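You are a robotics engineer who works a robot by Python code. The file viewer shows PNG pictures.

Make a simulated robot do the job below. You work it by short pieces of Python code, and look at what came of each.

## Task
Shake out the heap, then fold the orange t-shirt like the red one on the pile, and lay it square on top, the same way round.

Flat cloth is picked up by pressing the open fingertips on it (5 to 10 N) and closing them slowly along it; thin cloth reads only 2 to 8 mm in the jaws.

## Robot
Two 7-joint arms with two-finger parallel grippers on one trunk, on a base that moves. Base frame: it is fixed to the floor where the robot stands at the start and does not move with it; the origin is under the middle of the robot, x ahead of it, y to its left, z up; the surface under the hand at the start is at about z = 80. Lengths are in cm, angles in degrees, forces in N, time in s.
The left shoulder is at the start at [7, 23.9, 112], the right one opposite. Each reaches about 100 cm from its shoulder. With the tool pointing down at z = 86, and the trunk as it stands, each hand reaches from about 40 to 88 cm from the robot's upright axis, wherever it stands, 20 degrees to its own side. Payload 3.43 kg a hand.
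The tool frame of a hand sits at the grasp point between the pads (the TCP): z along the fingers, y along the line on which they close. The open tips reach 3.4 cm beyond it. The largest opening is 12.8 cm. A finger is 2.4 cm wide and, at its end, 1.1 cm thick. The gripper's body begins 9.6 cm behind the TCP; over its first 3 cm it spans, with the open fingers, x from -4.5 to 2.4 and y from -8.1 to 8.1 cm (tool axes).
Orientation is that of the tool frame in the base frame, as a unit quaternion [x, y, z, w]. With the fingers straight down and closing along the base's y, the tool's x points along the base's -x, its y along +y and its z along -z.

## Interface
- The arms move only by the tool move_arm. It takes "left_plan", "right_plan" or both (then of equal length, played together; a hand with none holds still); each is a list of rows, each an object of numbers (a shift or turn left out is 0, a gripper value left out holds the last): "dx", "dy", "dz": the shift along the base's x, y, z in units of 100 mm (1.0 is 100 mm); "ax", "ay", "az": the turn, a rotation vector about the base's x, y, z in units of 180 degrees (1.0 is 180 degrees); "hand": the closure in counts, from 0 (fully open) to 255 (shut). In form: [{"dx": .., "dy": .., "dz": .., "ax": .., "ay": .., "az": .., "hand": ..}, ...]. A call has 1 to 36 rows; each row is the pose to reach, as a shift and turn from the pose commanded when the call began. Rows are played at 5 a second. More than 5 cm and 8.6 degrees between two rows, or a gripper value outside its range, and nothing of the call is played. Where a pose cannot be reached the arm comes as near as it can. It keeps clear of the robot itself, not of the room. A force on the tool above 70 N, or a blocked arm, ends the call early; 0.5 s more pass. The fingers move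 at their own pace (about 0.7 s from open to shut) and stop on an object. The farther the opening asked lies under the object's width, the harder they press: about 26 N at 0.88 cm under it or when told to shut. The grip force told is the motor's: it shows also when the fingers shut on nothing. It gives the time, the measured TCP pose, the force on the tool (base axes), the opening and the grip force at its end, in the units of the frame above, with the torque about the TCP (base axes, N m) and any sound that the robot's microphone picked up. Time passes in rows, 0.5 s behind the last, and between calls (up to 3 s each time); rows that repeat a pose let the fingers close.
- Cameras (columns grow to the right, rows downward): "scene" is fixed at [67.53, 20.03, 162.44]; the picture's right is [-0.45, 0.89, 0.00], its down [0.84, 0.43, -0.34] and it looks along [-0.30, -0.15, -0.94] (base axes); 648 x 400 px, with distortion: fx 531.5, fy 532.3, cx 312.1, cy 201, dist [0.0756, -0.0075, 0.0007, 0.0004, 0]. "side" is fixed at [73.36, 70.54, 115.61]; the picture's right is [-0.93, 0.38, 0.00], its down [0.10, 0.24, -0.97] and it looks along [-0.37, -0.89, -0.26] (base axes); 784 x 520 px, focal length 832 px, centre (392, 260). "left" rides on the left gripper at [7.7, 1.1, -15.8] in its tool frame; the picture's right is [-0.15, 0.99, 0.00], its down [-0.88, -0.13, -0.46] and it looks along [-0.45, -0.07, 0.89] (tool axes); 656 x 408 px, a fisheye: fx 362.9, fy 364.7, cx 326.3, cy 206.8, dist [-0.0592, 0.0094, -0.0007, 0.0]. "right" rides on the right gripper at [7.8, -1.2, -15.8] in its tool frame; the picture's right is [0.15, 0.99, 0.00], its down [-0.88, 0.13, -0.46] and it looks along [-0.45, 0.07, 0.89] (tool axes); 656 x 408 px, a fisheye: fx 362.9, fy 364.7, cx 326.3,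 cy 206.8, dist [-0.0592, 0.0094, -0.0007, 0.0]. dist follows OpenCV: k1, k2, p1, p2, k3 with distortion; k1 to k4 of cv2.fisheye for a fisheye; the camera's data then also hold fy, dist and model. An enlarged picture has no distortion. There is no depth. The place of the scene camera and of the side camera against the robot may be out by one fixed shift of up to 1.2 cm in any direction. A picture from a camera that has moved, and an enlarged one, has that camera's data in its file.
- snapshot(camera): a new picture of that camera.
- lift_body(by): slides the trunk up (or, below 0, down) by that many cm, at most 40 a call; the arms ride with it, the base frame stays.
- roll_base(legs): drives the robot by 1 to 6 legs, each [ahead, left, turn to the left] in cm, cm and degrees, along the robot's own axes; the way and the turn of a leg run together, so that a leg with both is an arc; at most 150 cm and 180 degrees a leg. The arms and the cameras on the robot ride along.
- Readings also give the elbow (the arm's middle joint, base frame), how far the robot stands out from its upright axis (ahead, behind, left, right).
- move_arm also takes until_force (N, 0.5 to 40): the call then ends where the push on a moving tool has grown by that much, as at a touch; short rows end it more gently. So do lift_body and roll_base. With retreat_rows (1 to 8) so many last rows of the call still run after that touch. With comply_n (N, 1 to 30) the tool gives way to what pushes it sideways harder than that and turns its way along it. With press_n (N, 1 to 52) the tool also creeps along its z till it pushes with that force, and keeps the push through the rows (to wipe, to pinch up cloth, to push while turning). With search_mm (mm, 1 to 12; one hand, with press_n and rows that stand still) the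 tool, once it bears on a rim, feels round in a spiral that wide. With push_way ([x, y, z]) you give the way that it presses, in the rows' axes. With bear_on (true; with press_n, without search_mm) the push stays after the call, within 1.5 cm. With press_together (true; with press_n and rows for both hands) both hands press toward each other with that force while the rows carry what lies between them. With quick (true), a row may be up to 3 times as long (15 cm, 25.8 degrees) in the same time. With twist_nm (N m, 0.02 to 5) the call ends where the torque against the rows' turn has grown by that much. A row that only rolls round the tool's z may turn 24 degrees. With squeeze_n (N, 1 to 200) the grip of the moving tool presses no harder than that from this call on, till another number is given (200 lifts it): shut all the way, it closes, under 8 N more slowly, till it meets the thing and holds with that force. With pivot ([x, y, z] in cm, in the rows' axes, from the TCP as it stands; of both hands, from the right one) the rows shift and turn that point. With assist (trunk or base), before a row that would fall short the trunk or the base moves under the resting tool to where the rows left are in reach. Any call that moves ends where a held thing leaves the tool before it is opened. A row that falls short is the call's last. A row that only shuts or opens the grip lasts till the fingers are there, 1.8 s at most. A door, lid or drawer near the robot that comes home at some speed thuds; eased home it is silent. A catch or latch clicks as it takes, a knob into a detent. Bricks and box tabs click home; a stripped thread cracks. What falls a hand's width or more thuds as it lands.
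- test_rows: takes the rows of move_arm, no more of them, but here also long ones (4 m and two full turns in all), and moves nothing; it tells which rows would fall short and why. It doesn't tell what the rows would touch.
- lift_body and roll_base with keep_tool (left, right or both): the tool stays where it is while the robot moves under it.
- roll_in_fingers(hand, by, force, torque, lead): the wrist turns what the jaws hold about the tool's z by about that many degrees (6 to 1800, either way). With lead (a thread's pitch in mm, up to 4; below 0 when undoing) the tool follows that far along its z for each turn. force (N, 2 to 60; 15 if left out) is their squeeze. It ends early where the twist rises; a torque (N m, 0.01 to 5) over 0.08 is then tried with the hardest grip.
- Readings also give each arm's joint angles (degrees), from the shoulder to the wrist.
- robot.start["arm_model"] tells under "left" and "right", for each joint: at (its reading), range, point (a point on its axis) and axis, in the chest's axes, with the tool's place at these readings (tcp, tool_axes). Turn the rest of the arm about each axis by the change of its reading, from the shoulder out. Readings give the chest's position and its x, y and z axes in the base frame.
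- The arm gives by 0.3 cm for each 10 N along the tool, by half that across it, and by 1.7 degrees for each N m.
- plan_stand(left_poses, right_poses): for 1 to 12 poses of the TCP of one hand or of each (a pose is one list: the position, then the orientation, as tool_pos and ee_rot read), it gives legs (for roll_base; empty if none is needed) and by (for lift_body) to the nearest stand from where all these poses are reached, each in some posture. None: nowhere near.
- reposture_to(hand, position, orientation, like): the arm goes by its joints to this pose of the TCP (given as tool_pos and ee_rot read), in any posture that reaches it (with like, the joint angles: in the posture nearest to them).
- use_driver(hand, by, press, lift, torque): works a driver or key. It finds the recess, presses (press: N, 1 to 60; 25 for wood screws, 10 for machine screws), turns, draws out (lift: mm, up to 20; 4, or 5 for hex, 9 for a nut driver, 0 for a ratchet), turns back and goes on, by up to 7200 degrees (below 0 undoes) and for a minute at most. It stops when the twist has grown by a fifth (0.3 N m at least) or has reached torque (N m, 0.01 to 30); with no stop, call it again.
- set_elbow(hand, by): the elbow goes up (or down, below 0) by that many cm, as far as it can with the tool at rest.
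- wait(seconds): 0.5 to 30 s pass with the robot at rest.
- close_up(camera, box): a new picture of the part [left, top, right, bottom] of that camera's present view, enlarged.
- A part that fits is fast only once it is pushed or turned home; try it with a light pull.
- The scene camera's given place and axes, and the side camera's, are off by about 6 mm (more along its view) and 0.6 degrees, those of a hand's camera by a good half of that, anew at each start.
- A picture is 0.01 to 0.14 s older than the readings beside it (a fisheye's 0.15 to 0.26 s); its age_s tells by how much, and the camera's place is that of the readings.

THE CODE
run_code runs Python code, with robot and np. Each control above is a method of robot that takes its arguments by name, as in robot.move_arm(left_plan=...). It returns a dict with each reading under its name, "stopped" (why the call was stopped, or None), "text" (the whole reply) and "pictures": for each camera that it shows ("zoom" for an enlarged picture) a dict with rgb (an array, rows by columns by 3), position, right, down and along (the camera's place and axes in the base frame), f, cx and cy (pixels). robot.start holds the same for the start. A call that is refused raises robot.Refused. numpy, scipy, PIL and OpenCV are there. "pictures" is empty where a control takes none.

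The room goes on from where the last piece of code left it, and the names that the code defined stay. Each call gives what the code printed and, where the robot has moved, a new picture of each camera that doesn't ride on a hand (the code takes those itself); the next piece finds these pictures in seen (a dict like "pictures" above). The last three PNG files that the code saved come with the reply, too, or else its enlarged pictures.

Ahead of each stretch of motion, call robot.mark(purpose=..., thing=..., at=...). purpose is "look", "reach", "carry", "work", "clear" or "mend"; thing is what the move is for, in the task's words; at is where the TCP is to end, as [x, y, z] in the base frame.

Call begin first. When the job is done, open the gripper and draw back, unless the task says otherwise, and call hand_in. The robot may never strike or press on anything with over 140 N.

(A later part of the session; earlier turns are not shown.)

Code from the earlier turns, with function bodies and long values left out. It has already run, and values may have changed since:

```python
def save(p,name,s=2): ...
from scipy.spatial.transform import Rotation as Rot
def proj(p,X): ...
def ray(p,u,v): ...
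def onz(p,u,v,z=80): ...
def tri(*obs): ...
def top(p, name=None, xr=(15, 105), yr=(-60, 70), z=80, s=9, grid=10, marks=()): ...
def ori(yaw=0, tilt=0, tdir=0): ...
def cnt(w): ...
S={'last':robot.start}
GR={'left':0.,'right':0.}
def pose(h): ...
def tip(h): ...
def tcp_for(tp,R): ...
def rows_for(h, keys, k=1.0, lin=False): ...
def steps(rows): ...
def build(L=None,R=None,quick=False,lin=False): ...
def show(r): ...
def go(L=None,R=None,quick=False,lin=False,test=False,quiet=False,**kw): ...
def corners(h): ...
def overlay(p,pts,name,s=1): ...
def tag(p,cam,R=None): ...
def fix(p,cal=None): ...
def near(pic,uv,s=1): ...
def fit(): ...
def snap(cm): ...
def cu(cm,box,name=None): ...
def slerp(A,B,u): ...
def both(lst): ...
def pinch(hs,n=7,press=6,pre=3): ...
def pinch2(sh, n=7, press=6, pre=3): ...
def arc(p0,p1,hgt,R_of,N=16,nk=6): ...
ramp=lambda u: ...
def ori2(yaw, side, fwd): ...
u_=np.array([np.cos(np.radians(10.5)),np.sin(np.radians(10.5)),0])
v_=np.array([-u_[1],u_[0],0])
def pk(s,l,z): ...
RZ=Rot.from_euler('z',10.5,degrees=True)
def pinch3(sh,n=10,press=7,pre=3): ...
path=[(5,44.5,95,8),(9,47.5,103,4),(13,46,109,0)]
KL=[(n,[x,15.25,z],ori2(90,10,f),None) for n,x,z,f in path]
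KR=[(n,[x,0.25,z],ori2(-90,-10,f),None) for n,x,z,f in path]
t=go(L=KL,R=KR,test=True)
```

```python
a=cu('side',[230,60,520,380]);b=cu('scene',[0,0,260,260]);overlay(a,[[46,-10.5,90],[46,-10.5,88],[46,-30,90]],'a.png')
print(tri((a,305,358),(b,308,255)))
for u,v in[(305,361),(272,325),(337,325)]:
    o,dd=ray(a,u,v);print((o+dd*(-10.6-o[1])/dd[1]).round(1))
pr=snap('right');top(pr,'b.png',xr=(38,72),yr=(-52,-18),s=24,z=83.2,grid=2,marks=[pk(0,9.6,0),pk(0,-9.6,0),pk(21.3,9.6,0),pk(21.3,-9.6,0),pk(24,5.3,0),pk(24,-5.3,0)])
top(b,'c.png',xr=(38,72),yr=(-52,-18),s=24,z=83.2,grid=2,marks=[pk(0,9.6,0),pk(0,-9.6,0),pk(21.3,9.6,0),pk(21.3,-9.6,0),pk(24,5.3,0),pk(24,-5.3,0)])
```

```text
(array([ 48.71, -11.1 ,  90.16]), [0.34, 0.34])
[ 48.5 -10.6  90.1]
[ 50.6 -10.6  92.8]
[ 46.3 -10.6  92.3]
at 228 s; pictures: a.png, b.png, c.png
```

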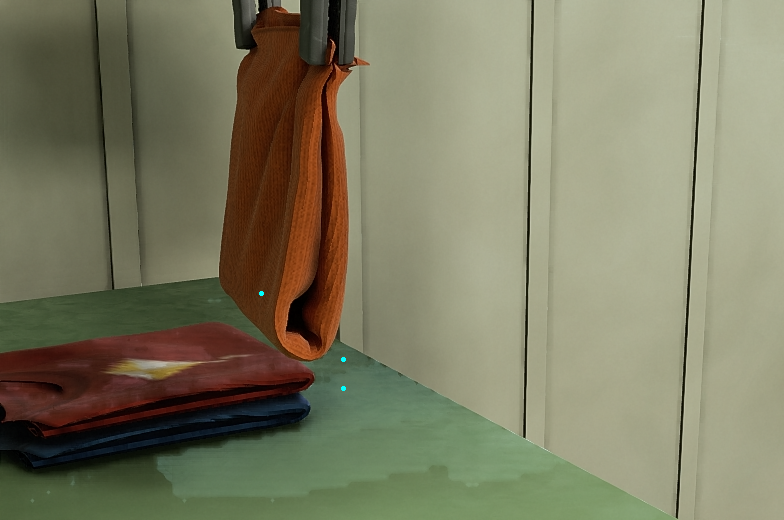

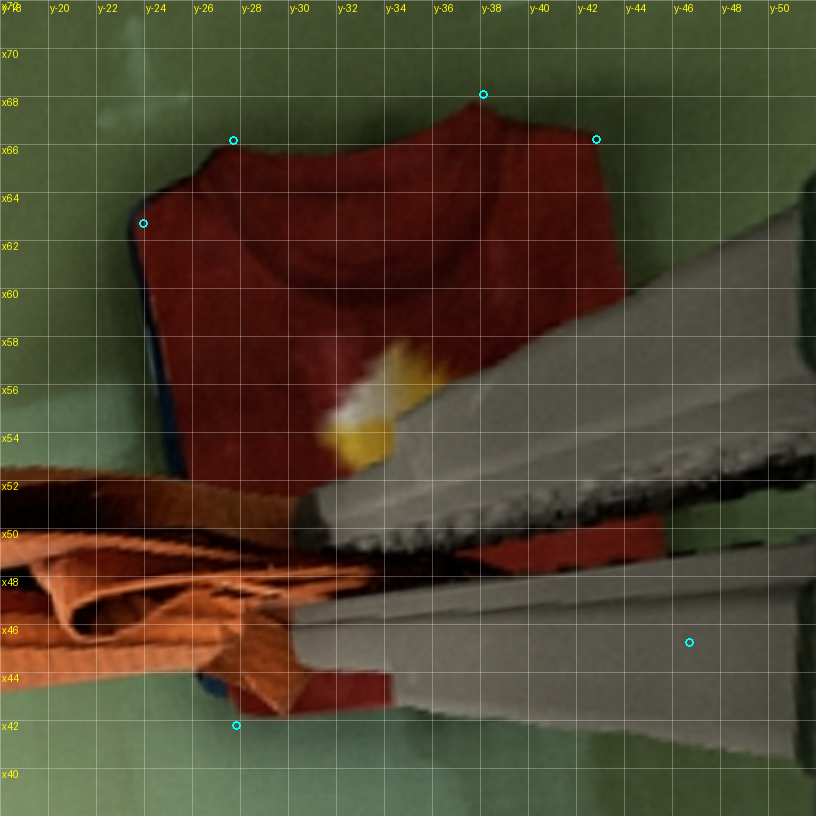

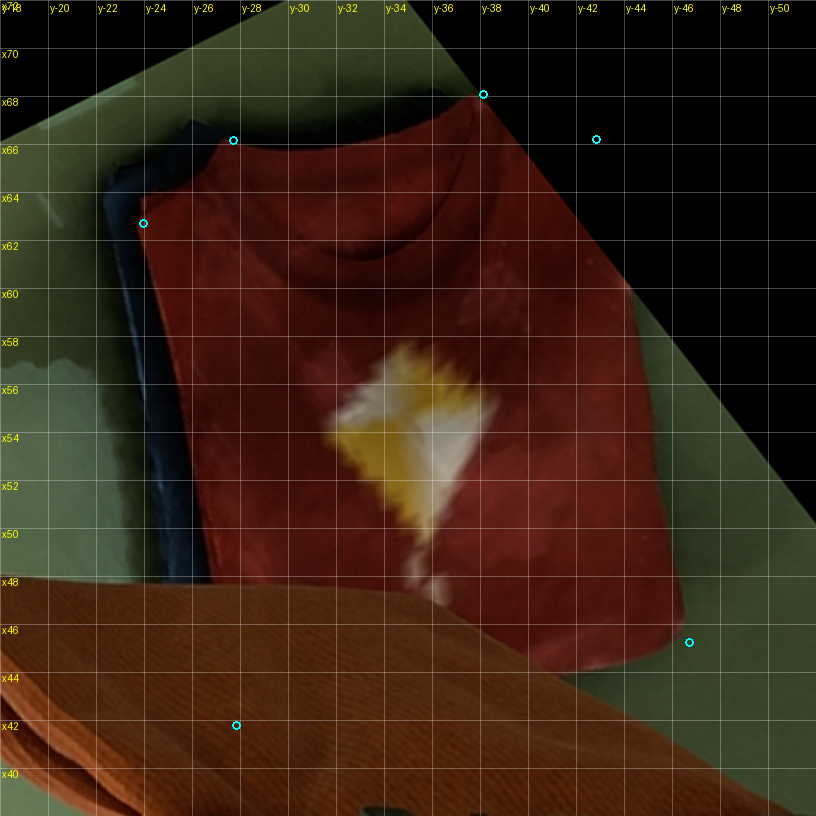

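```python
O=np.array([43.55,-37.2,0])
path=[(10,-2.4,105.5,0),(14,-2.2,102.3,0),(18,3,101.2,-4),(22,8.5,98.3,-9),(26,13.3,93.8,-14),(30,16.6,89.3,-18),(34,18.4,86.4,-20)]
KL=[(n,pk(s,7.55,z),RZ*ori2(90,10,f),None) for n,s,z,f in path];KR=[(n,pk(s,-7.45,z),RZ*ori2(-90,-10,f),None) for n,s,z,f in path]
t=go(L=KL,R=KR,test=True)
MK=[pk(0,9.6,0),pk(0,-9.6,0),pk(21.3,9.6,0),pk(21.3,-9.6,0),pk(24,5.3,0),pk(24,-5.3,0)]
if 'every row' in t['text']:
    go(L=KL,R=KR)
    a=cu('side',[95,205,365,365],'a.png');pr=snap('right');pl=snap('left')
    top(pr,'b.png',xr=(38,72),yr=(-52,-18),s=24,z=85,grid=2,marks=MK);top(pl,'c.png',xr=(38,72),yr=(-52,-18),s=24,z=85,grid=2,marks=MK)
```

```text
34 rows: every row is in reach
t 235.7 stopped: None
  left tip [ 60.3 -26.4  86.4] F [1.9, -0.3, 0.5] open 0.63 grip 20.2 J [74.6, 2.5, -100.1, 58.4, -74.7, 71.6, -26.4] elb [48.2, 5.7, 122.0]
  right tip [ 63.  -41.1  86.4] F [0.6, 0.8, 0.9] open 0.73 grip 20.5 J [81.2, 28.1, -112.2, 62.8, -67.5, 77.7, -70.0] elb [45.6, -58.4, 126.8]
   ["left joints allow a turn about the tool's z of: [140.0, -220.0]", "right joints allow a turn about the tool's z of: [250.0, -100.0]"]
at 236 s; pictures: scene, side, a.png, b.png, c.png
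```

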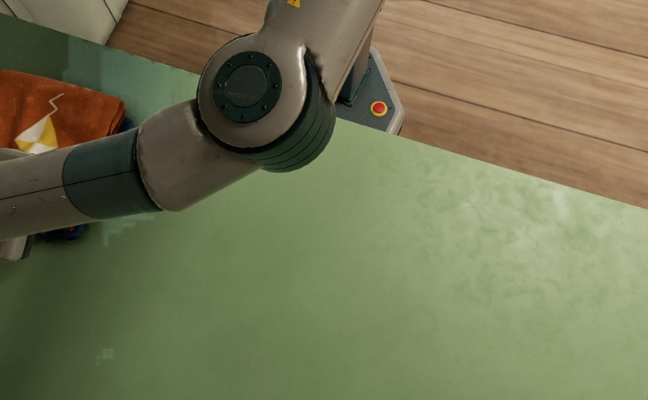

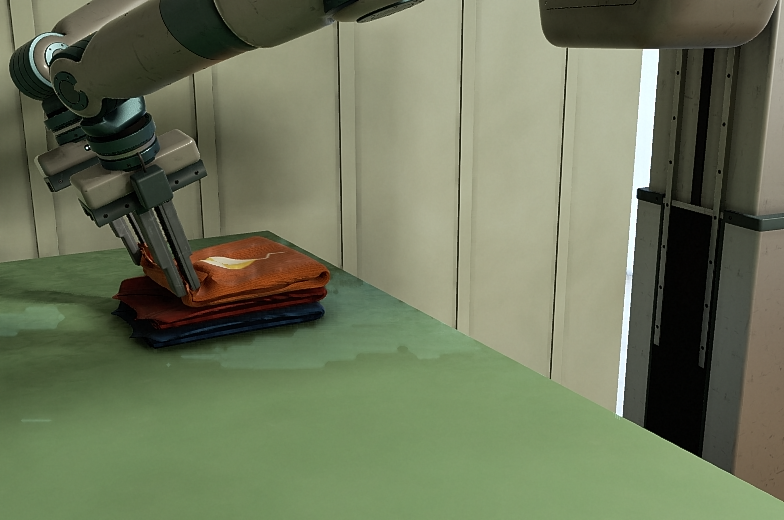

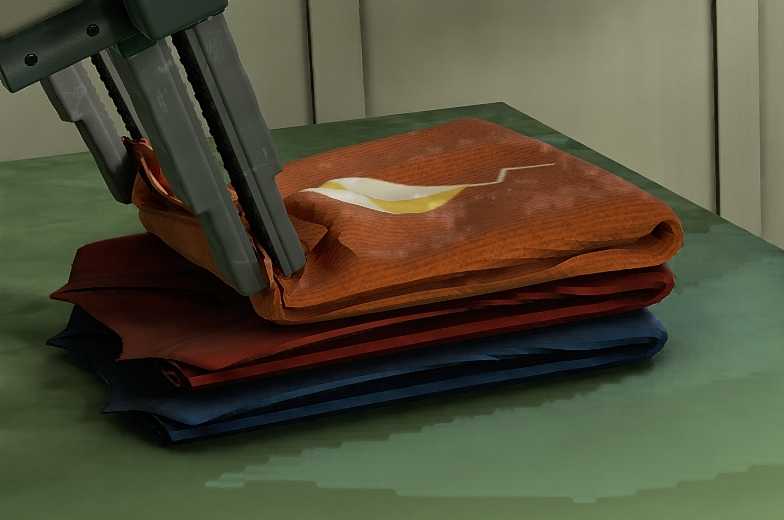

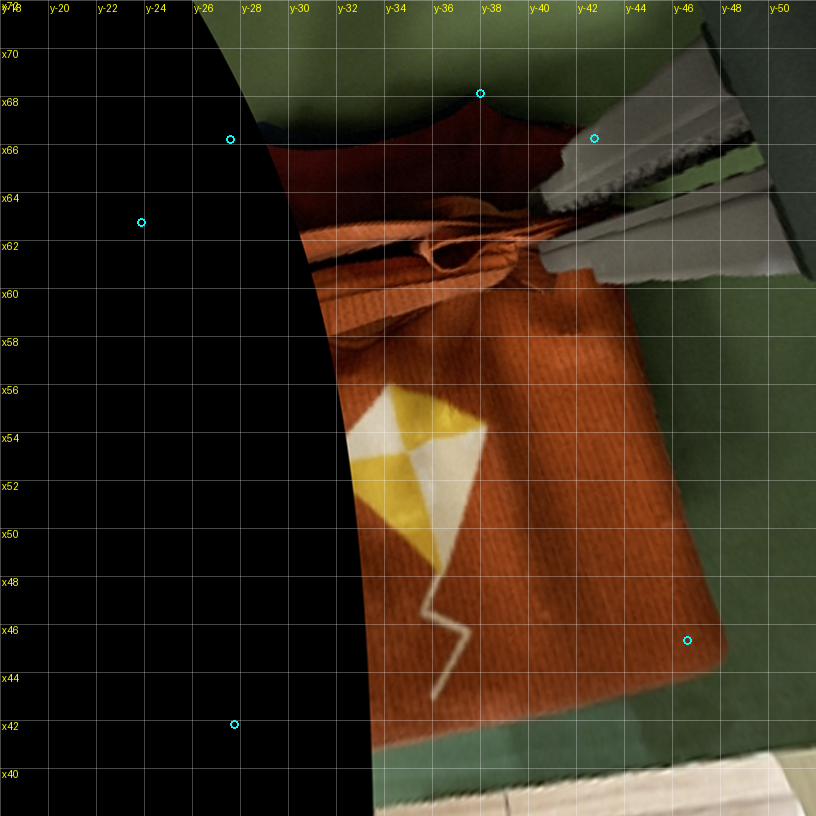

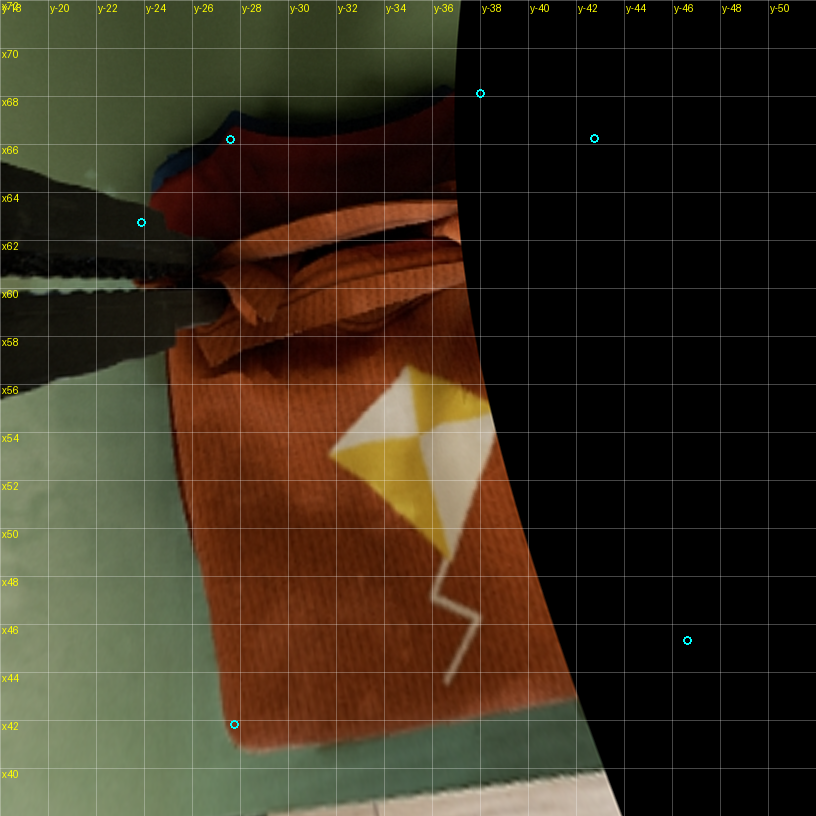

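```python
path=[(4,19.2,85.7,-16,None),(7,20.7,85.3,-8,3),(14,26.5,84.9,0,3.2),(19,27,91,0,3.5)]
KL=[(n,pk(s,7.6,z),RZ*ori2(90,10,f),w) for n,s,z,f,w in path];KR=[(n,pk(s,-7.4,z),RZ*ori2(-90,-10,f),w) for n,s,z,f,w in path]
t=go(L=KL,R=KR,test=True)
if 'every row' in t['text']:
    robot.mark(purpose='clear',thing='orange t-shirt (let go on the pile, smoothing the collar)',at=[68.6,-24.3,94.3])
    go(L=KL,R=KR)
    a=cu('side',[95,205,365,365],'a.png');pr=snap('right');pl=snap('left')
    top(pr,'b.png',xr=(38,72),yr=(-52,-18),s=24,z=85.3,grid=2,marks=MK);top(pl,'c.png',xr=(38,72),yr=(-52,-18),s=24,z=85.3,grid=2,marks=MK)
```

```text
19 rows: every row is in reach
t 240.0 stopped: None
  left tip [ 68.7 -24.8  91.1] F [0.9, -0.1, -0.4] open 3.6 grip 0.0 J [83.3, 4.1, -105.3, 65.8, -86.9, 63.2, -18.0] elb [49.6, 6.9, 127.9]
  right tip [ 71.5 -39.6  91. ] F [0.4, -0.1, -0.8] open 3.57 grip 0.0 J [86.4, 31.5, -110.4, 69.4, -74.9, 63.6, -66.8] elb [45.0, -60.7, 130.3]
   ["left joints allow a turn about the tool's z of: [150.0, -190.0]", "right joints allow a turn about the tool's z of: [250.0, -100.0]"]
at 240 s; pictures: scene, side, a.png, b.png, c.png
```

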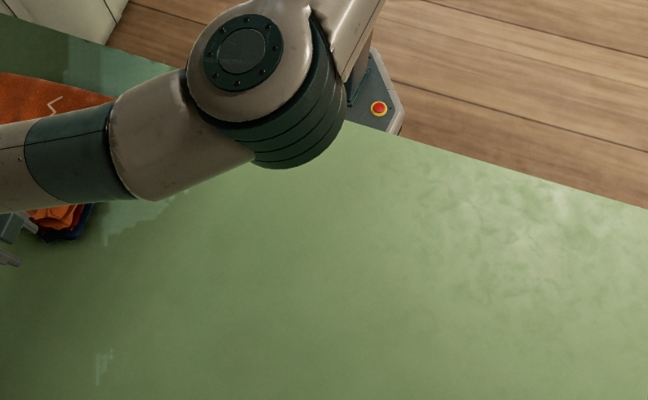

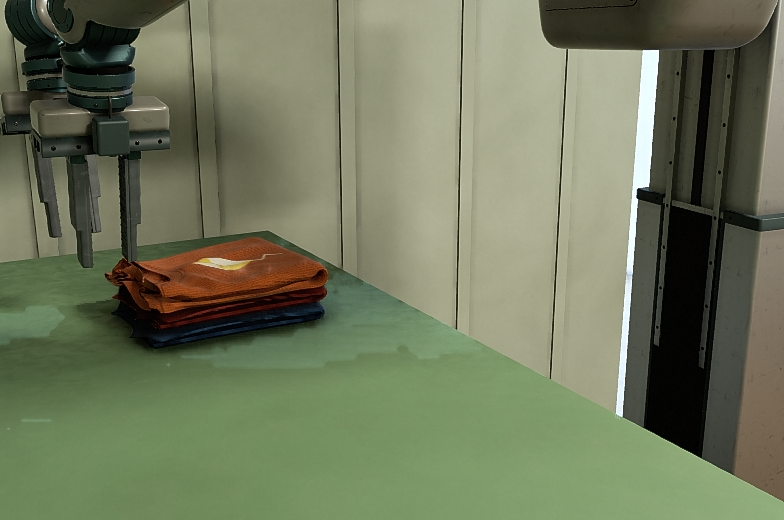

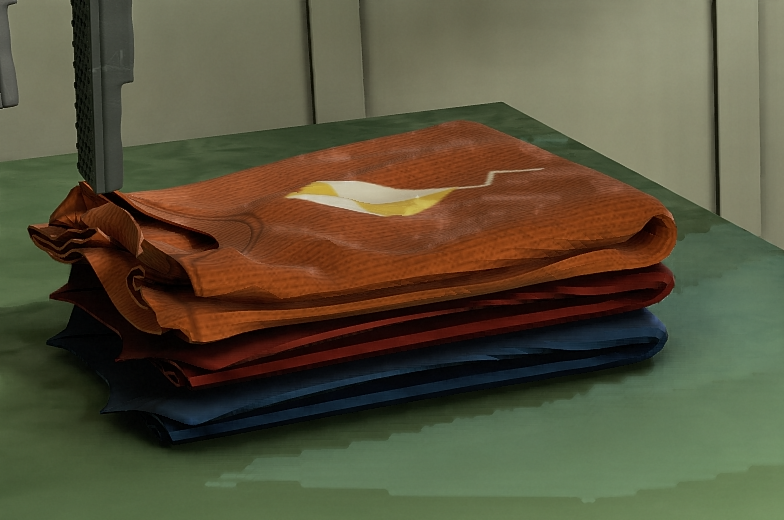

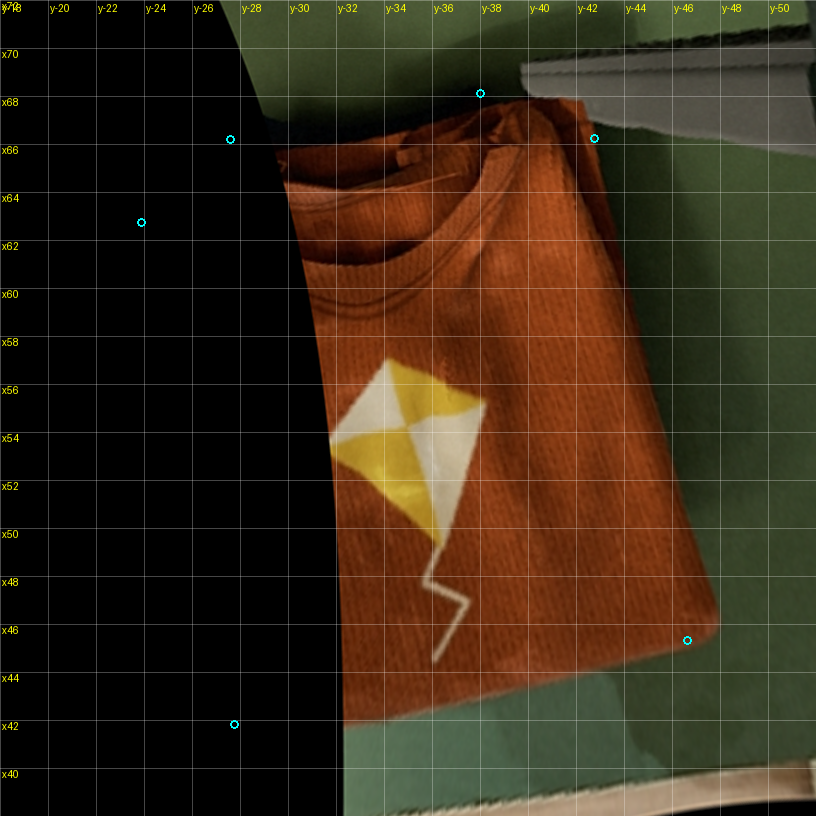

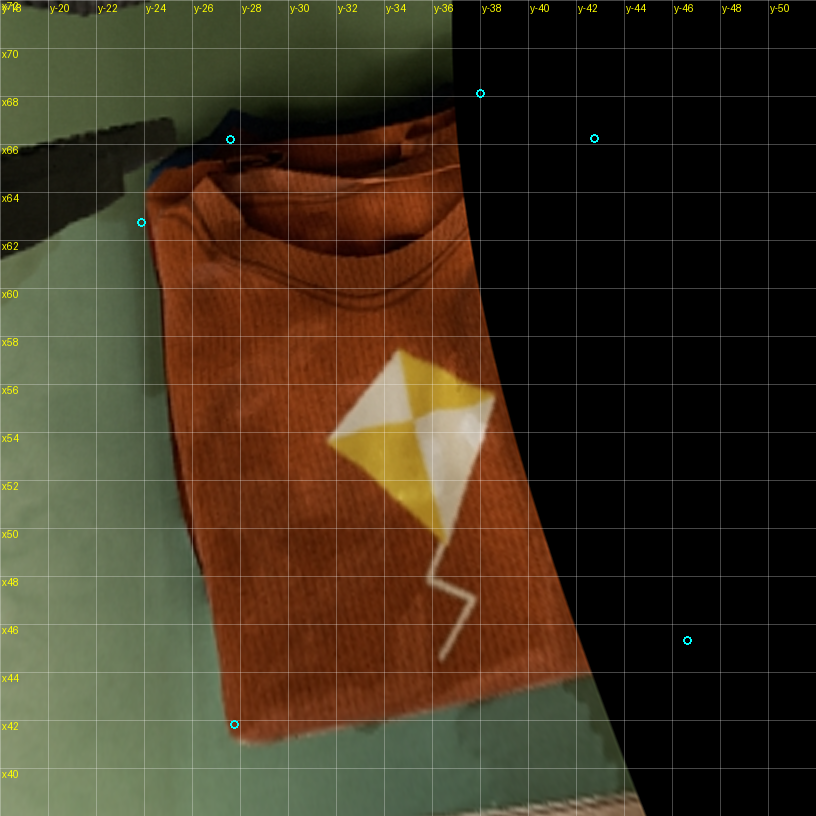

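```python
a=cu('side',[95,245,215,335],'a.png');b=cu('right',[150,0,330,200],'b.png');c=cu('left',[330,0,510,200],'c.png')
```

```text
at 240 s; pictures: a.png, b.png, c.png
```

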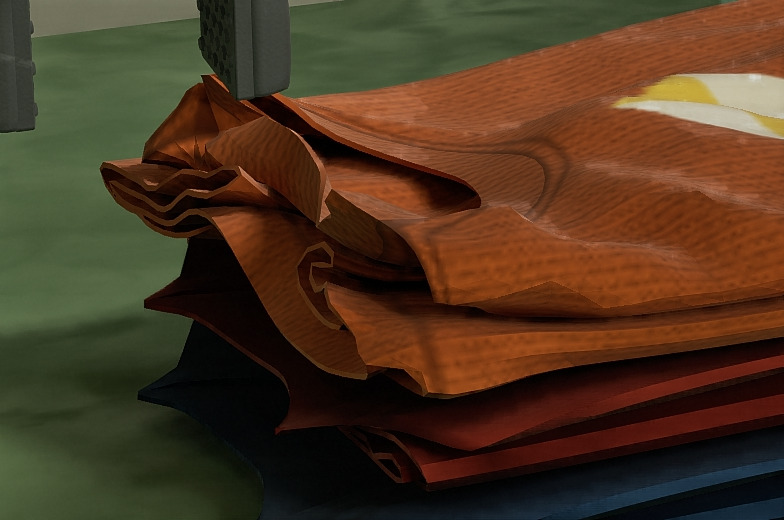

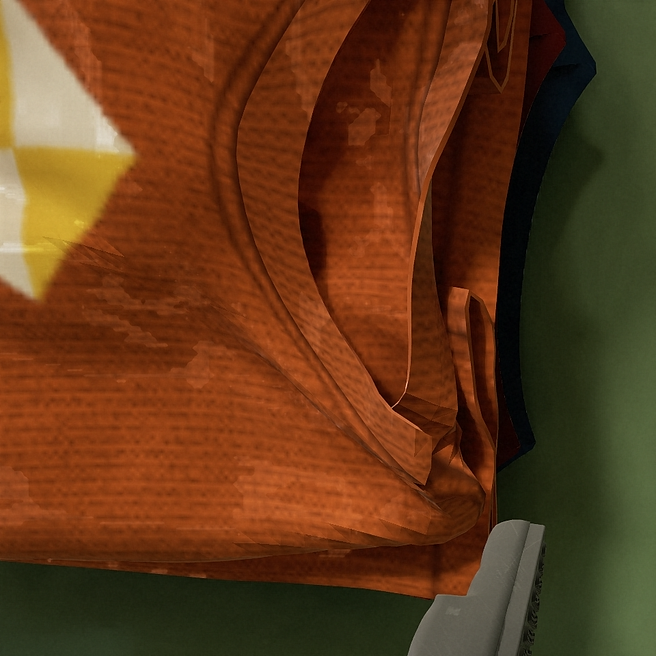

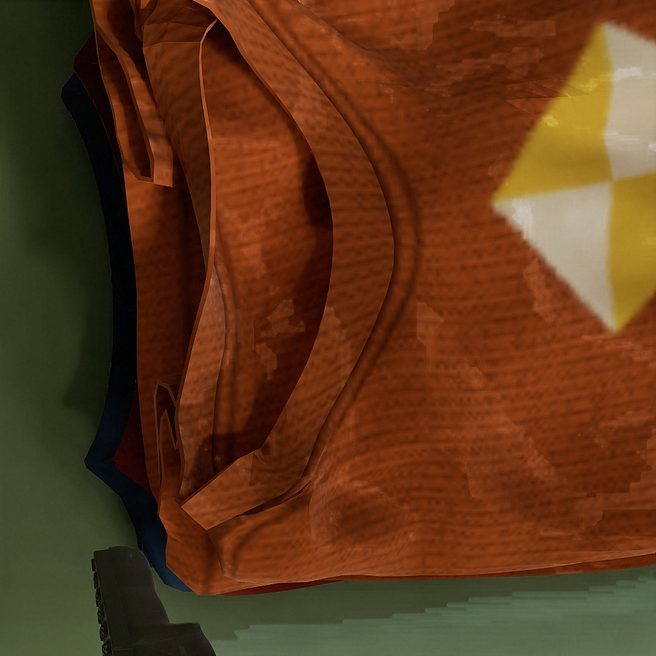

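```python
def sl(X): d=np.array(X)-O; return round(float(d@u_),1),round(float(d@v_),1),round(float(X[2]),1)
for nm,obs in[('kite top',[(b,135,155),(c,492,205),(a,613,104)]),('kite centre',[(b,14,148),(c,611,182)]),('collar join R',[(b,395,406),(c,215,20)]),('hem flap R',[(b,468,290),(c,152,183),(a,240,168)]),('front neck',[(b,299,190),(c,332,235),(a,480,205)]),('collar tip R',[(b,432,437),(a,203,76)]),('collar tip L',[(c,182,505),(a,380,256)]),('L shoulder',[(c,222,575),(a,437,303)]),('L hem',[(c,190,594),(a,425,395)])]:
    X,er=tri(*obs);print(nm,sl(X),er)
for u,v in[(265,118),(322,165)]:
    o,dd=ray(a,u,v);print([sl(o+dd*(y-o[1])/dd[1]) for y in(-31,-33,-35,-37)])
```

```text
kite top (14.9, 0.3, 87.2) [0.1, 0.12, 0.04]
kite centre (11.5, 0.1, 86.0) [0.05, 0.05]
collar join R (21.0, -4.5, 86.9) [0.05, 0.05]
hem flap R (22.6, -1.5, 86.5) [0.14, 0.2, 0.07]
front neck (18.0, 0.3, 85.4) [0.07, 0.15, 0.08]
collar tip R (22.2, -5.1, 87.8) [0.07, 0.07]
collar tip L (22.4, 6.6, 86.5) [0.4, 0.4]
L shoulder (21.7, 8.7, 86.0) [0.12, 0.12]
L hem (22.4, 9.5, 84.5) [0.19, 0.19]
[(22.9, 2.1, 88.5), (22.3, 0.1, 88.0), (21.8, -1.8, 87.5), (21.3, -3.7, 87.0)]
[(21.8, 2.3, 87.4), (21.3, 0.3, 86.9), (20.8, -1.6, 86.3), (20.2, -3.5, 85.8)]
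at 240 s; pictures: none, as the robot has not moved
```

```python
Rs=RZ*Rot.from_euler('y',-20,degrees=True)*ori(-180)
KR=[(6,pk(22,-6,94),RZ*ori2(-125,-5,8),4.7),(13,pk(13,-2.8,90),Rs,4.7),(17,pk(13.5,-2.8,85.6),Rs,None)]
KL=[(8,[64,-8,98],RZ*ori2(75,10,0),6),(17,[52,8,102],ori(45),8)]
t=go(L=KL,R=KR+[(29,pk(25.5,-2.8,85.4),None,None),(34,pk(26,-2.8,94),None,None)],test=True)
if 'every row' in t['text']:
    robot.mark(purpose='work',thing='orange t-shirt (smooth the collar end on the pile)',at=[68,-35.6,88.6])
    go(L=KL,R=KR)
    a=cu('side',[95,205,365,365],'a.png')
```

```text
44 rows: every row is in reach
t 245.9 stopped: None
  left tip [ 52.   8. 102.] F [0.0, 0.0, -0.5] open 8.01 grip 0.2 J [100.6, 49.1, -111.2, 119.8, -90.6, 74.9, -65.5] elb [37.1, 37.4, 137.9]
  right tip [ 57.2 -37.4  85.7] F [-0.9, -0.4, 1.9] open 4.58 grip 0.1 J [81.2, 42.9, -116.8, 116.3, -134.0, 58.9, 79.8] elb [39.7, -67.9, 127.0]
   ["left joints allow a turn about the tool's z of: [100.0, -230.0]", "right joints allow a turn about the tool's z of: [160.0, -270.0]"]
at 246 s; pictures: scene, side, a.png
```

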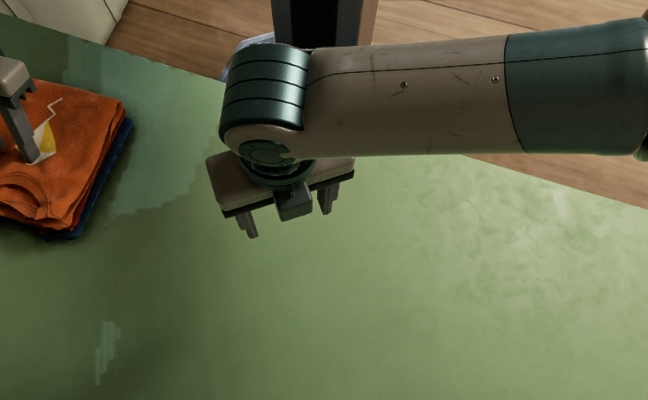

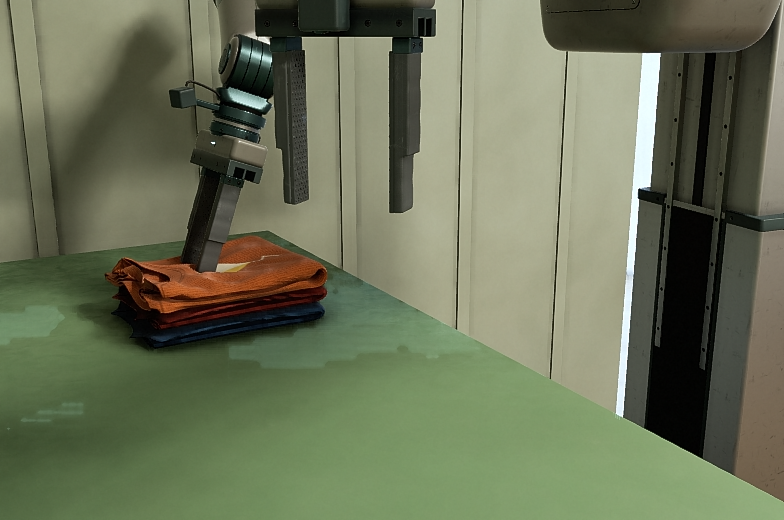

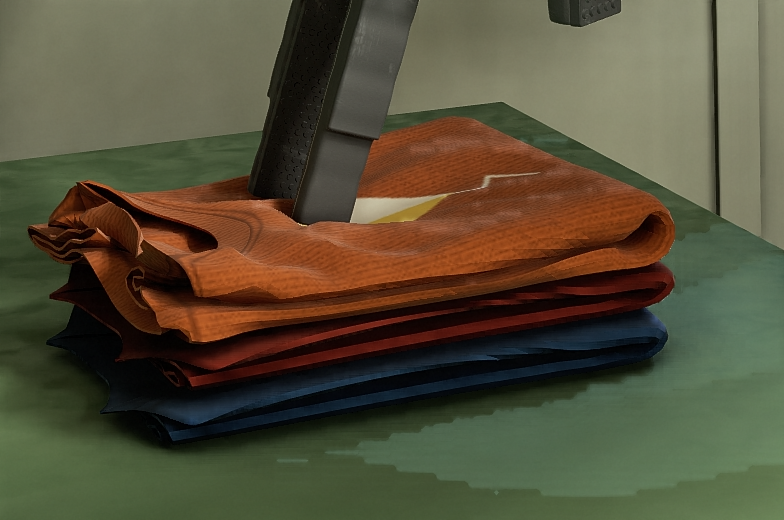

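```python
KR=[(4,pk(16,-2.8,88),None,None),(7,pk(19.6,-2.8,86.9),None,None),(11,pk(22.0,-2.8,85.6),None,None),(13,pk(22.6,-2.8,85.5),None,None),(19,pk(23,-2.8,96),None,None)]
go(R=KR)
a=cu('side',[95,205,365,365],'a.png');pr=snap('right');top(pr,'b.png',xr=(38,72),yr=(-52,-18),s=24,z=85.5,grid=2,marks=MK);c=cu('scene',[0,60,170,260],'c.png')
```

```text
t 250.6 stopped: None
  left tip [ 52.    8.  102.1] F [0.2, 0.1, -0.3] open 8.01 grip 0.1 J [100.4, 49.1, -111.3, 119.8, -90.8, 74.8, -65.4] elb [37.1, 37.4, 138.0]
  right tip [ 66.7 -35.8  95.9] F [-0.2, 0.1, -0.5] open 4.58 grip 0.0 J [93.1, 38.5, -113.9, 106.1, -113.6, 58.6, 66.0] elb [42.4, -65.2, 134.3]
   ["right joints allow a turn about the tool's z of: [120.0, -250.0]"]
at 251 s; pictures: scene, side, a.png, b.png, c.png
```

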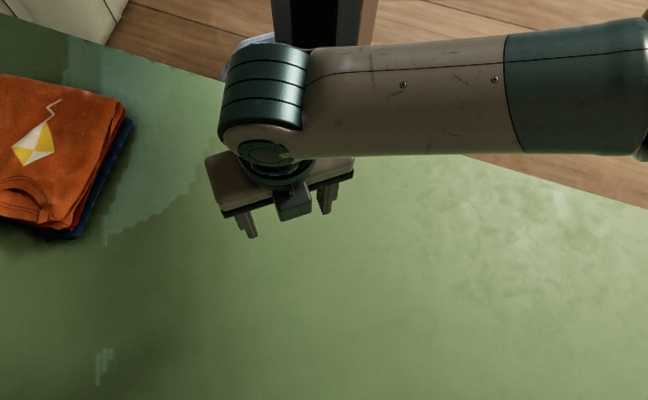

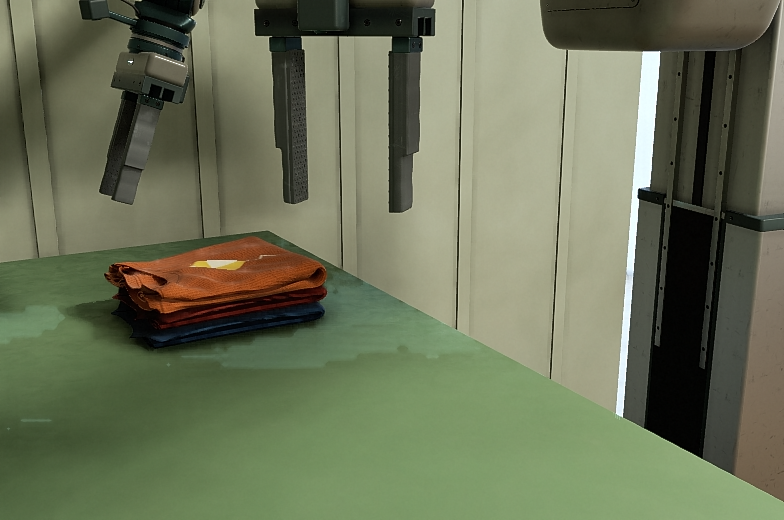

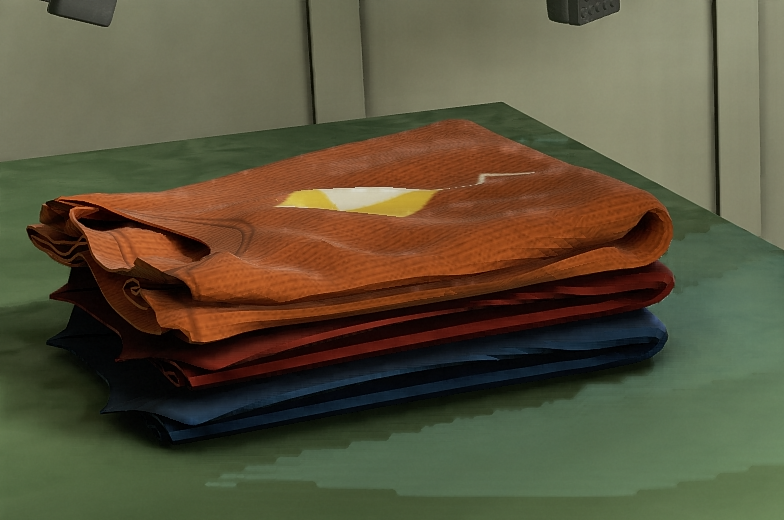

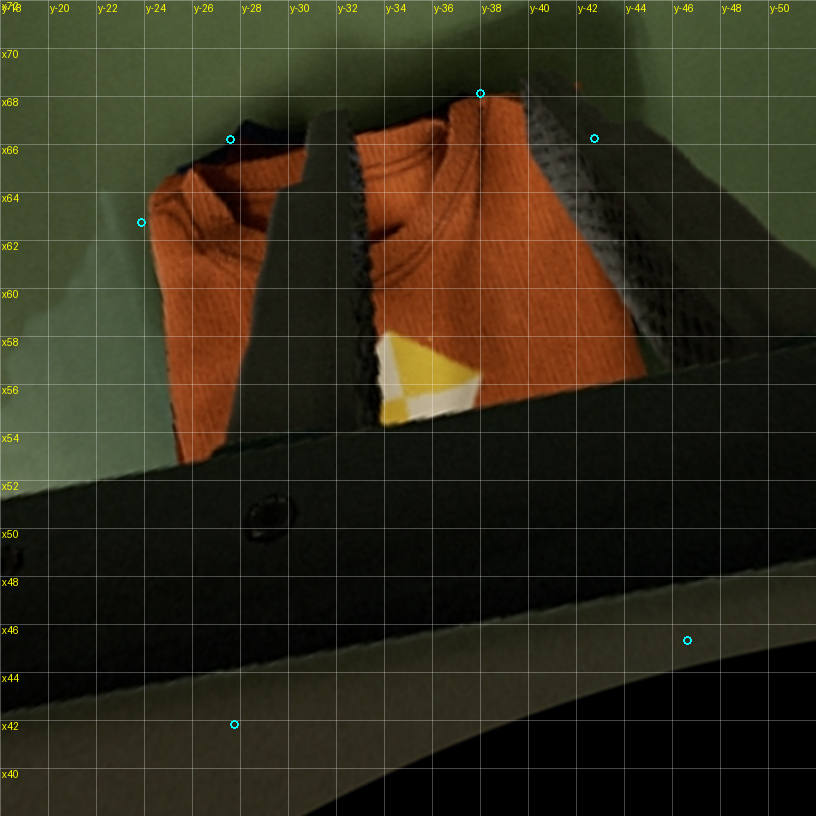

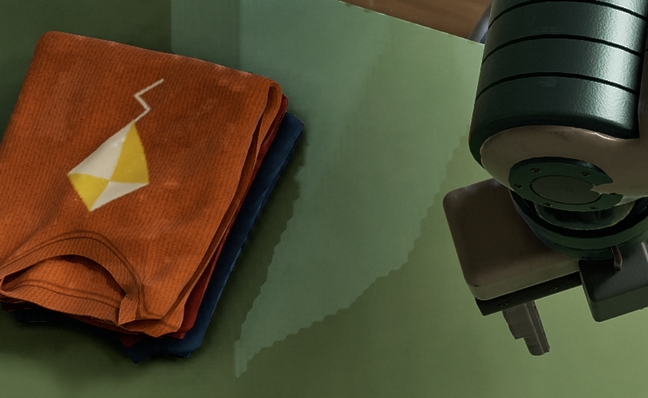

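```python
robot.mark(purpose='clear',thing='orange t-shirt',at=[54,-38,113])
go(R=[(9,[54,-38,110],RZ*ori(-180),12.8)],L=[(9,None,None,12.8)])
pr=snap('right');top(pr,'a.png',xr=(38,72),yr=(-52,-18),s=24,z=85.6,grid=2,marks=MK)
c=cu('scene',[0,60,170,260]);top(c,'b.png',xr=(38,72),yr=(-52,-18),s=24,z=85.4,grid=2,marks=MK);a=cu('side',[95,205,365,365],'c.png')
```

```text
t 253.0 stopped: None
  left tip [ 52.   8. 102.] F [0.5, 0.4, -0.2] open 12.81 grip 0.0 J [100.2, 49.1, -111.3, 119.8, -91.0, 74.8, -65.3] elb [37.1, 37.4, 138.1]
  right tip [ 54.  -38.1 110. ] F [0.2, 0.0, -0.3] open 12.74 grip 0.0 J [108.1, 43.4, -108.7, 116.1, -81.1, 79.0, 59.4] elb [38.9, -68.1, 143.2]
   ["left joints allow a turn about the tool's z of: [100.0, -230.0]", "right joints allow a turn about the tool's z of: [110.0, -230.0]"]
at 253 s; pictures: scene, side, a.png, b.png, c.png
```

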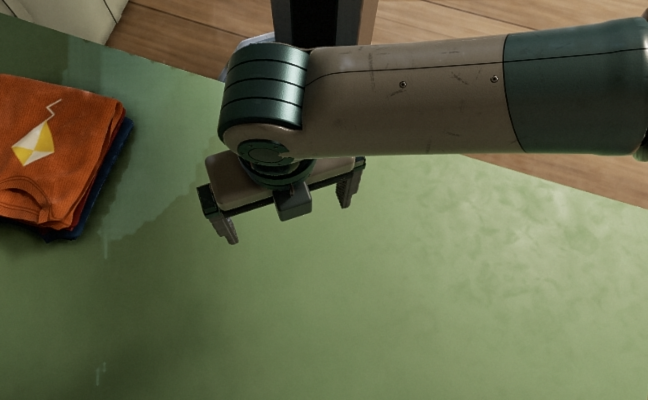

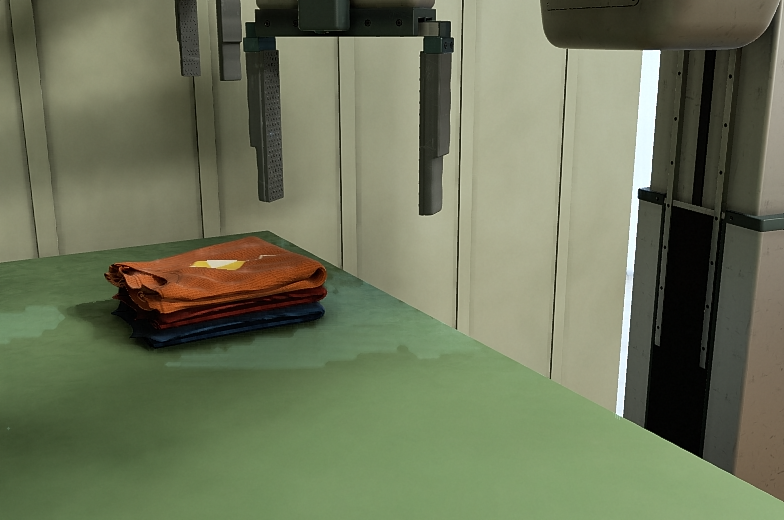

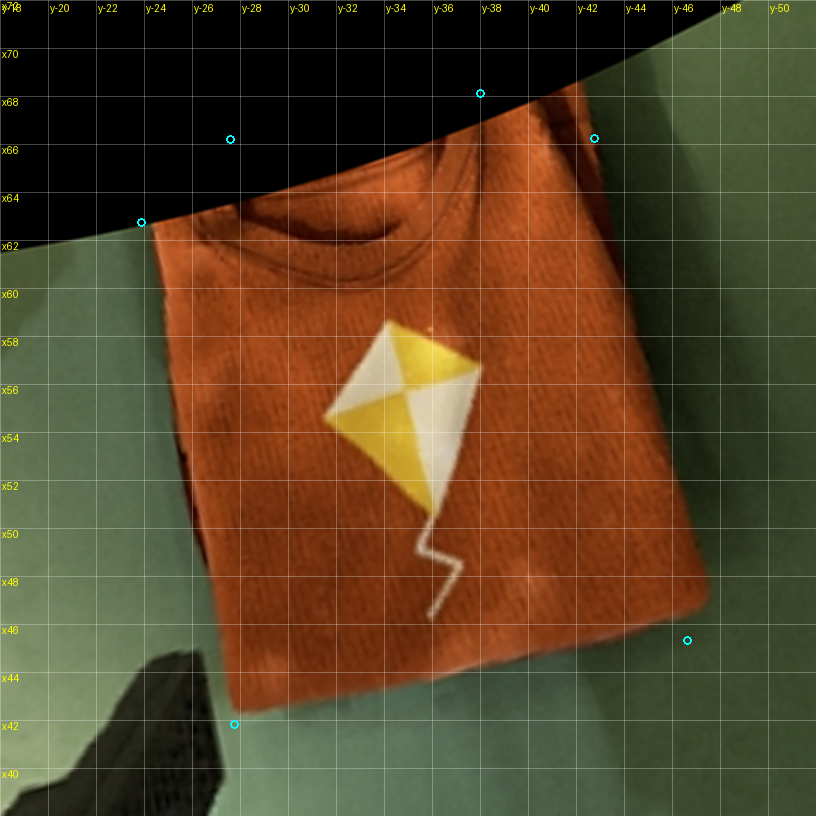

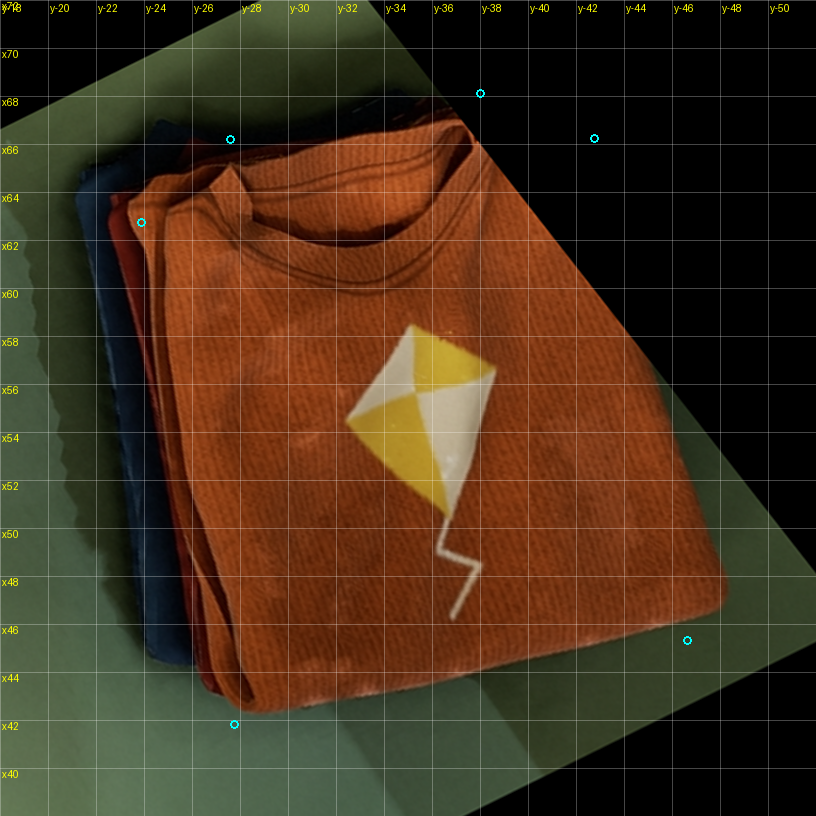

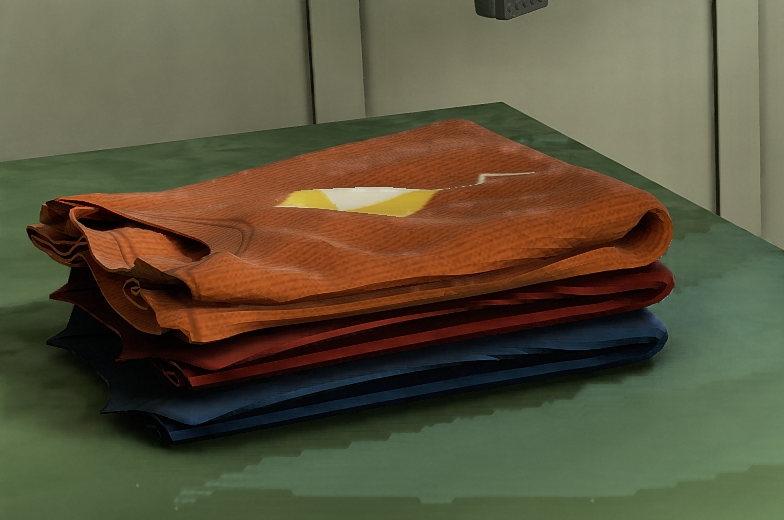

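Request:
hand_in()

```text
Handed in.
```

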